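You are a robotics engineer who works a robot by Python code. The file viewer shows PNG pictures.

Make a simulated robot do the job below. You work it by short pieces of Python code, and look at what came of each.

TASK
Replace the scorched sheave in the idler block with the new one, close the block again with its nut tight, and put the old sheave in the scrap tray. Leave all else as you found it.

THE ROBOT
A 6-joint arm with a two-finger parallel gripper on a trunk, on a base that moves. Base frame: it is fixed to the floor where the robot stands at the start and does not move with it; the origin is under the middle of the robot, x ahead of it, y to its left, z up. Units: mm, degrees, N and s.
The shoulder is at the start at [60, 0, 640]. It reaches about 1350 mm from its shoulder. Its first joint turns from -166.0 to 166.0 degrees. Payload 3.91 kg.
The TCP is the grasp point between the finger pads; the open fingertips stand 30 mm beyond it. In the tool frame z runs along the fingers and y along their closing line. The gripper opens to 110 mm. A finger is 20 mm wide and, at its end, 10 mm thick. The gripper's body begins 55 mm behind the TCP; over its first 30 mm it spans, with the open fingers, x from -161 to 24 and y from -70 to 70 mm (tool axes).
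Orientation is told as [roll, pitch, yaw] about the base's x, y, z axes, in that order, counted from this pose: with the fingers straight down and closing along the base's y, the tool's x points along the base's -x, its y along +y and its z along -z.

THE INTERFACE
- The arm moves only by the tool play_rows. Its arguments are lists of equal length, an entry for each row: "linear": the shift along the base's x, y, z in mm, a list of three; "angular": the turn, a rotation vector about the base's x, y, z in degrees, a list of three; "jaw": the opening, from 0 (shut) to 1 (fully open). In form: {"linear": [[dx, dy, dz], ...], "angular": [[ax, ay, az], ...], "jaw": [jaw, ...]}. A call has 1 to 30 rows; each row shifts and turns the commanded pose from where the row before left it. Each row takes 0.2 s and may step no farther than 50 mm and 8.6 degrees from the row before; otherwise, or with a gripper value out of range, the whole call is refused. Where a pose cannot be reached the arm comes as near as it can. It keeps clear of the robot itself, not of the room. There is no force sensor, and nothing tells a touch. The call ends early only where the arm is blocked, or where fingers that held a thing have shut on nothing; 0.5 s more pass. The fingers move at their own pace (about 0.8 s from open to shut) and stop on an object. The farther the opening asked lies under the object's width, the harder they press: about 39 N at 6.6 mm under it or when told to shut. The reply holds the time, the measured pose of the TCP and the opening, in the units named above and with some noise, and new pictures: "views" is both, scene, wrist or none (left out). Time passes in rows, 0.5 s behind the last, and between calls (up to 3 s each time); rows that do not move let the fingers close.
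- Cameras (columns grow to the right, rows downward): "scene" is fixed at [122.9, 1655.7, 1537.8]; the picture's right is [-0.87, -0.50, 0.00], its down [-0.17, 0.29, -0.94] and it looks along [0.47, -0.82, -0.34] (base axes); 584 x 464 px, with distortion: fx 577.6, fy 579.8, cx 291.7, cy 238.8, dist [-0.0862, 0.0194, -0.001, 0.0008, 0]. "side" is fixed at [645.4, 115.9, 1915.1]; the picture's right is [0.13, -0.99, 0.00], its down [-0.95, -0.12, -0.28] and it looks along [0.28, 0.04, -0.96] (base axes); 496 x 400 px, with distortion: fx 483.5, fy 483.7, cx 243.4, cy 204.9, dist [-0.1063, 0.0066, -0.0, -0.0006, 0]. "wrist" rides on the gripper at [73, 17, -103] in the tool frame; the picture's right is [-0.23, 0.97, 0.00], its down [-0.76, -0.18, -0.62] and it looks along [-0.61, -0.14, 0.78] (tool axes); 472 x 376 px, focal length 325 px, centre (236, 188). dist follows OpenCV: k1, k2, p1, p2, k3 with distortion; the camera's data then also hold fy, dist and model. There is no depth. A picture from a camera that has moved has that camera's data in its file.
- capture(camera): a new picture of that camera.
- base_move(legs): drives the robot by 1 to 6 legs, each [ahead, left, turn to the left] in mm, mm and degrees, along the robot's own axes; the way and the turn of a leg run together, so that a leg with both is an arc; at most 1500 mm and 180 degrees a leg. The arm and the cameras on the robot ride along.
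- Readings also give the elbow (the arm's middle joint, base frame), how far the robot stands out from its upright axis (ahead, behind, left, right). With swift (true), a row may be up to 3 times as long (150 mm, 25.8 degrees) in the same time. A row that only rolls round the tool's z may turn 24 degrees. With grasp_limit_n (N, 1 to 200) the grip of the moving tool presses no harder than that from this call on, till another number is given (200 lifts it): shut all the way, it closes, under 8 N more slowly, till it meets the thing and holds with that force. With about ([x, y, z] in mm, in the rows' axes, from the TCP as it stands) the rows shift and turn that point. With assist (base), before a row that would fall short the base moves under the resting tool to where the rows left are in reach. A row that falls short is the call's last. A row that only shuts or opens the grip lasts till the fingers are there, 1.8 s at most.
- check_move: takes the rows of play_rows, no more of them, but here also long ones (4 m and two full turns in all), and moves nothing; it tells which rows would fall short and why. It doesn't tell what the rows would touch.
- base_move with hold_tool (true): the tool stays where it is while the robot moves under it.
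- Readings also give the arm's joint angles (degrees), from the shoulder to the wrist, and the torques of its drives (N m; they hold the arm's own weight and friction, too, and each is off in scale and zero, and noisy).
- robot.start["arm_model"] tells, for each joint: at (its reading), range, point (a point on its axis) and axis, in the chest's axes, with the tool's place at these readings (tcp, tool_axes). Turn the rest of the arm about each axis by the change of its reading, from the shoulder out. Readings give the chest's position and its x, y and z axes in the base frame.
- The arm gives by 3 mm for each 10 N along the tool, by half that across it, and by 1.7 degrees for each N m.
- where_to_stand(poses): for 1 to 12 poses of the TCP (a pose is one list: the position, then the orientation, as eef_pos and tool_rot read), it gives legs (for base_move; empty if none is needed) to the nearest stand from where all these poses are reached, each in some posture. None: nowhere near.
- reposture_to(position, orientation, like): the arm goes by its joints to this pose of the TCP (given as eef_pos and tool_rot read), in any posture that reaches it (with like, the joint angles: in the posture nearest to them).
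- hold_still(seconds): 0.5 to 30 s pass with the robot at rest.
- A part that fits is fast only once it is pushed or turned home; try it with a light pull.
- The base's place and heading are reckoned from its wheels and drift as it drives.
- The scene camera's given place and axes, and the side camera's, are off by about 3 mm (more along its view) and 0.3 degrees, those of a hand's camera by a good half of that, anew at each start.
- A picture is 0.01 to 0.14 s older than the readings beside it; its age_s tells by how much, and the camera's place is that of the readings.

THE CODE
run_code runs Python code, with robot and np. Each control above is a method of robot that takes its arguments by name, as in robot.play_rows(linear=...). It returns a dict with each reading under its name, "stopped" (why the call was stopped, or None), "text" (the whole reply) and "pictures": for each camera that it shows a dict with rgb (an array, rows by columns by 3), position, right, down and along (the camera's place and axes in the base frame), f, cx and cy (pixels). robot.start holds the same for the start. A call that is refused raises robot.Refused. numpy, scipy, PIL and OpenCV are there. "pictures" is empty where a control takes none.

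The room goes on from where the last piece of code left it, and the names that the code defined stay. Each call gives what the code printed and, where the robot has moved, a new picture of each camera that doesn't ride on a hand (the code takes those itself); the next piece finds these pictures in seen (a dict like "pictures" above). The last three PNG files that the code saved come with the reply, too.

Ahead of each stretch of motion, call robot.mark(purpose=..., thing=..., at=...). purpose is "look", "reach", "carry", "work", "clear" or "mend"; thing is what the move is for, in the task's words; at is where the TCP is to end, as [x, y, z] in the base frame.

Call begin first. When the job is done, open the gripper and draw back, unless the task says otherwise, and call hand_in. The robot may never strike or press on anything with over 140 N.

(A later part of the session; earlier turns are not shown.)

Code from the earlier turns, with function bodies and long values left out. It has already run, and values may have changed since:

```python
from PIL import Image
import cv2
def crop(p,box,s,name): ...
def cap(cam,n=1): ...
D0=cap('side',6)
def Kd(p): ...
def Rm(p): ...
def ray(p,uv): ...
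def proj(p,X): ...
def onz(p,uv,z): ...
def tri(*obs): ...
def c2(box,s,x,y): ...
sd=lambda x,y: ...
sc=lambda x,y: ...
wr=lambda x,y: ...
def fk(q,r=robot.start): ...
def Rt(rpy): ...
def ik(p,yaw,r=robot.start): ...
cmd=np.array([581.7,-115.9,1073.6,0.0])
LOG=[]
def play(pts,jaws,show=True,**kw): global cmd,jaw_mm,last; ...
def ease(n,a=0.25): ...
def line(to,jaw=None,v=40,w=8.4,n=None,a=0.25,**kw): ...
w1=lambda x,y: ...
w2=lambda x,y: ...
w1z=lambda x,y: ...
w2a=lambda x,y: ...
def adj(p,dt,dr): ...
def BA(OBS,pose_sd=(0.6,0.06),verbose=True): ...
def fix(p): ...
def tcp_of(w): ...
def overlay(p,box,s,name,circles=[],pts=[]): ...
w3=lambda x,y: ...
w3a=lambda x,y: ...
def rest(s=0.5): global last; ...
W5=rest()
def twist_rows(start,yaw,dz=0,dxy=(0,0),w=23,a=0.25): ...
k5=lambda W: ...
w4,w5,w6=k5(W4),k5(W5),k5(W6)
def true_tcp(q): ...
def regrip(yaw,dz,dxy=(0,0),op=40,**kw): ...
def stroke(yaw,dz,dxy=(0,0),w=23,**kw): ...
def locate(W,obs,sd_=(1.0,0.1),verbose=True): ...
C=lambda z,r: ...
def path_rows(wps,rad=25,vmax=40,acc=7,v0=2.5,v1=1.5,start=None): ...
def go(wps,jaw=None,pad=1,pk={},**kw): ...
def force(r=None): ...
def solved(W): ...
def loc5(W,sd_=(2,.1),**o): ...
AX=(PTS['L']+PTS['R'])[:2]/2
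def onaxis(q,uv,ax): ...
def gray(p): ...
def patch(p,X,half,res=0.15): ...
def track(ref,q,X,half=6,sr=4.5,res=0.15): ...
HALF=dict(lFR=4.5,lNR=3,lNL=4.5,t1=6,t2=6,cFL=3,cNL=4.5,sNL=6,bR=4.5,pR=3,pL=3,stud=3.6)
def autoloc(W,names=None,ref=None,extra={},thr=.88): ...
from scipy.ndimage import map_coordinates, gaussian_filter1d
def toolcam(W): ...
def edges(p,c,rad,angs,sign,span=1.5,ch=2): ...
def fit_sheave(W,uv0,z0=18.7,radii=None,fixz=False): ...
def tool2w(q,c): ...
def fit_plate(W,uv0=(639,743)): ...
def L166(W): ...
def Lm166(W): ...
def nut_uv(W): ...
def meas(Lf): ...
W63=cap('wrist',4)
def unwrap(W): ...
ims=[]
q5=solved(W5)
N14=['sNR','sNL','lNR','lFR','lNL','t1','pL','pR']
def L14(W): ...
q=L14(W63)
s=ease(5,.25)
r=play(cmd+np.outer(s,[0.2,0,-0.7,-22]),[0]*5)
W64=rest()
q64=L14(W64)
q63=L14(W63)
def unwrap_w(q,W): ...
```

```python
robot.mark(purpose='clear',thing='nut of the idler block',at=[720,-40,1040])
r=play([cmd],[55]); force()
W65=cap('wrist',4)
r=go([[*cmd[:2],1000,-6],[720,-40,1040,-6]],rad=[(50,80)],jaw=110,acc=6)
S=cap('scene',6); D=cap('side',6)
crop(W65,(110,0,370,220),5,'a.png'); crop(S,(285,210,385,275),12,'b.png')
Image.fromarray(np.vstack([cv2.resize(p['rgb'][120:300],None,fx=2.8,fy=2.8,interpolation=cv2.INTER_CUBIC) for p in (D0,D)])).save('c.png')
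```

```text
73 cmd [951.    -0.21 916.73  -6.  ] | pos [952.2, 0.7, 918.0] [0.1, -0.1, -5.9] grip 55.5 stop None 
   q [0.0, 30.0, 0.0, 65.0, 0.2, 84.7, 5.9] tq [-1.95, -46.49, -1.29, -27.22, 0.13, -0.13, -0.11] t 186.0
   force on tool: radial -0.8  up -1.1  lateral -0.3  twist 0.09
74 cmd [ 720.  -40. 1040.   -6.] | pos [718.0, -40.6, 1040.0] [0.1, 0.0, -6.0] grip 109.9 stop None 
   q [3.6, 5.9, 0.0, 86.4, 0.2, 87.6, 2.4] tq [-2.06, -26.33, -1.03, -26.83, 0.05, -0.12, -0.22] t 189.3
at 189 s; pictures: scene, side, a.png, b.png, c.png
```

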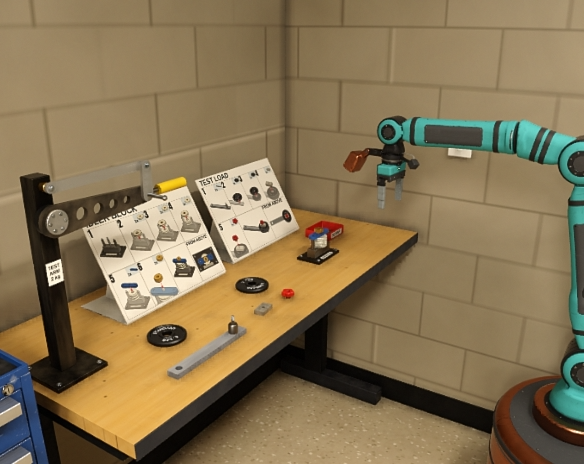

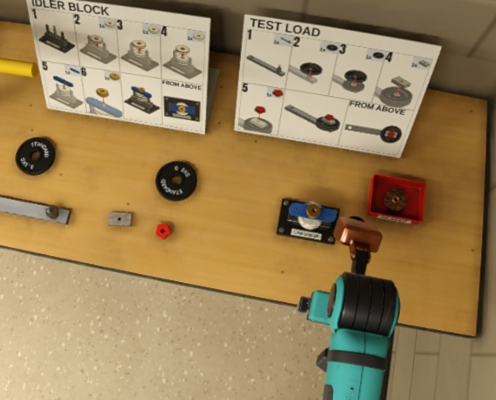

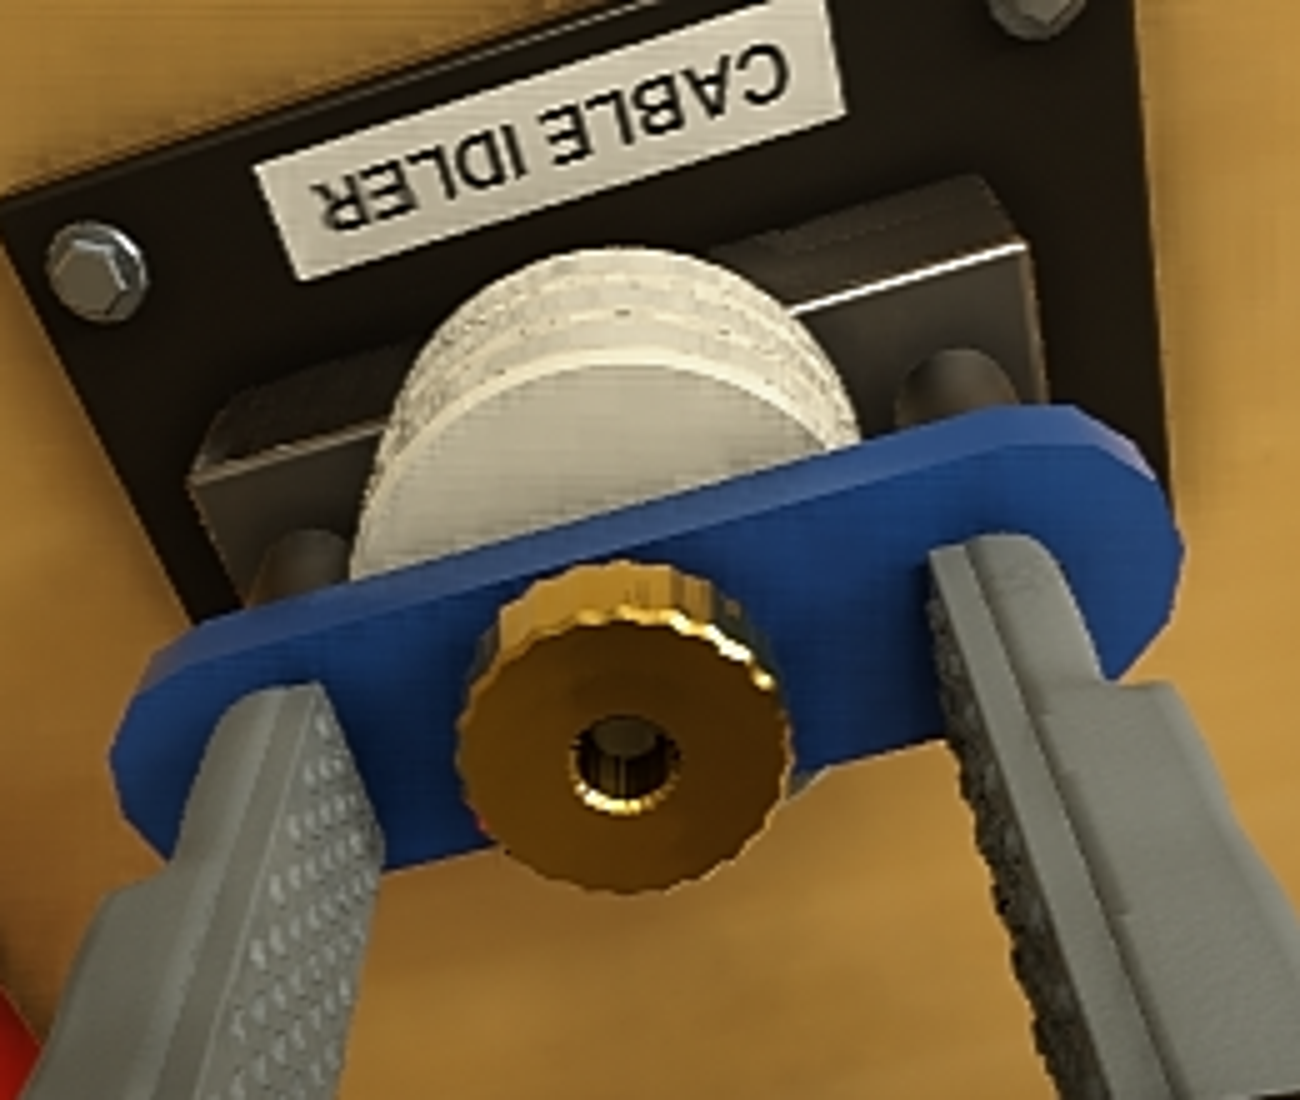

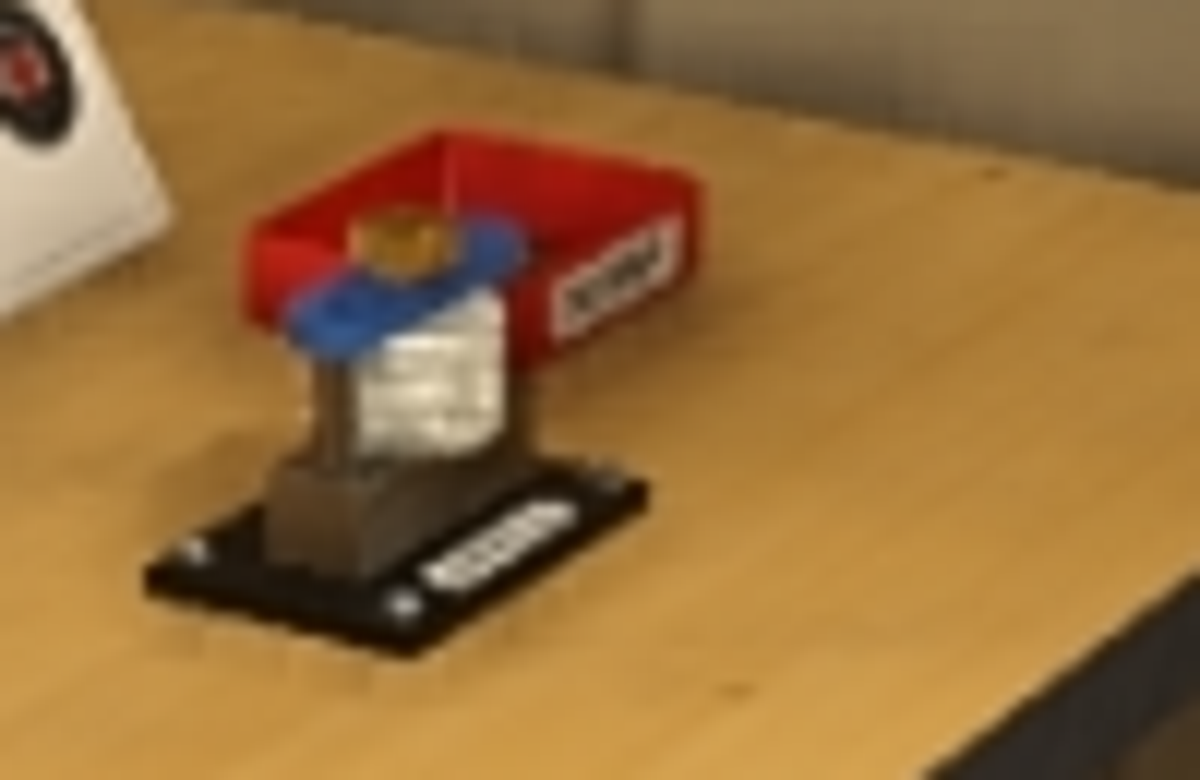

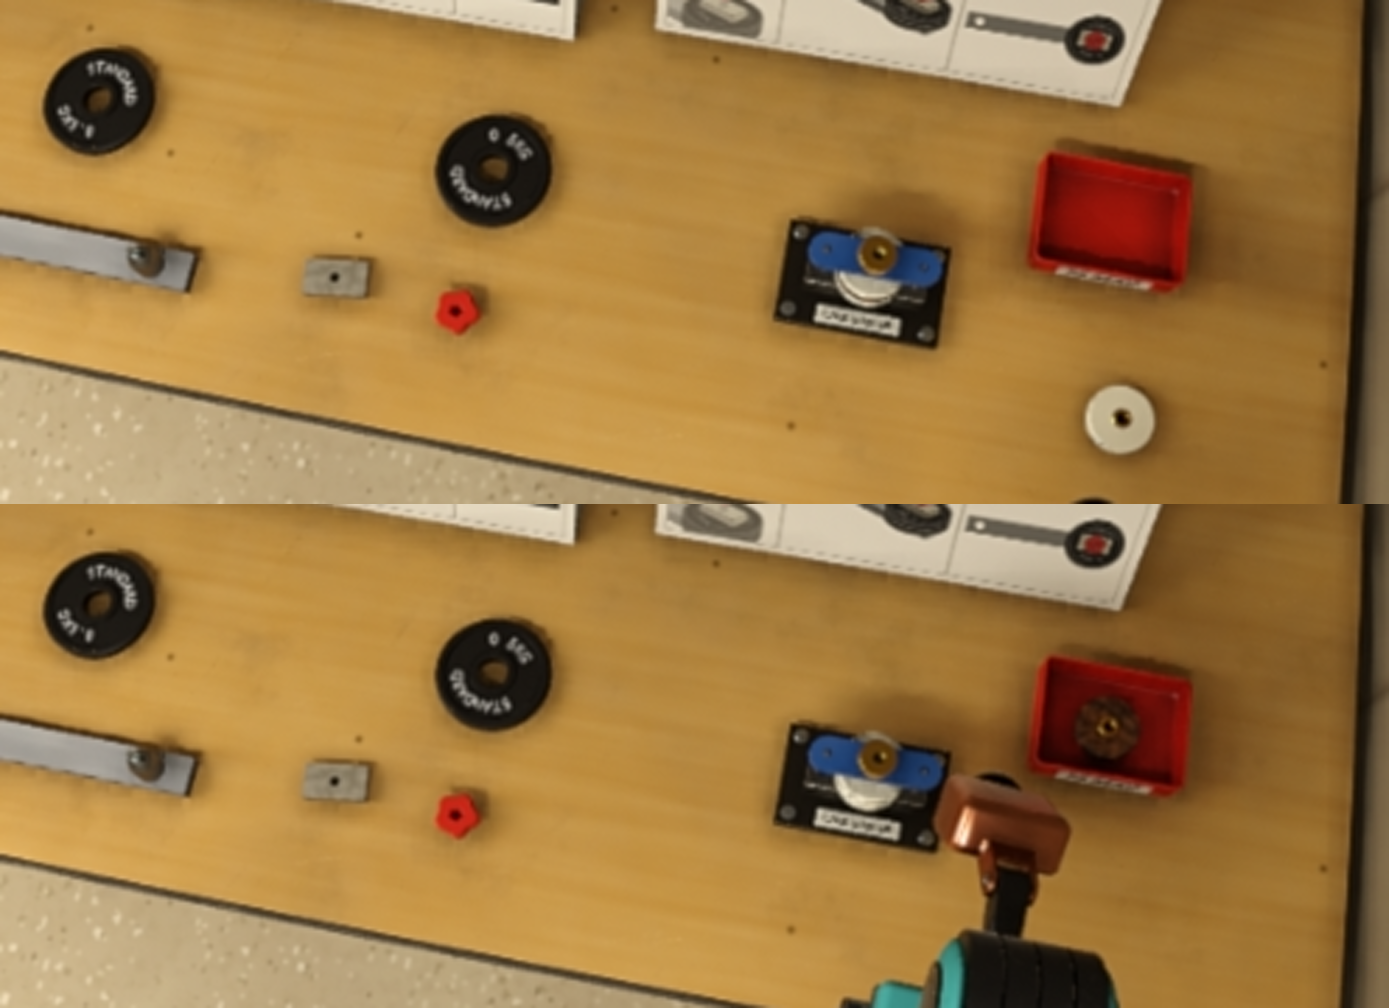

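Request:
hand_in()

```text
Handed in.
```

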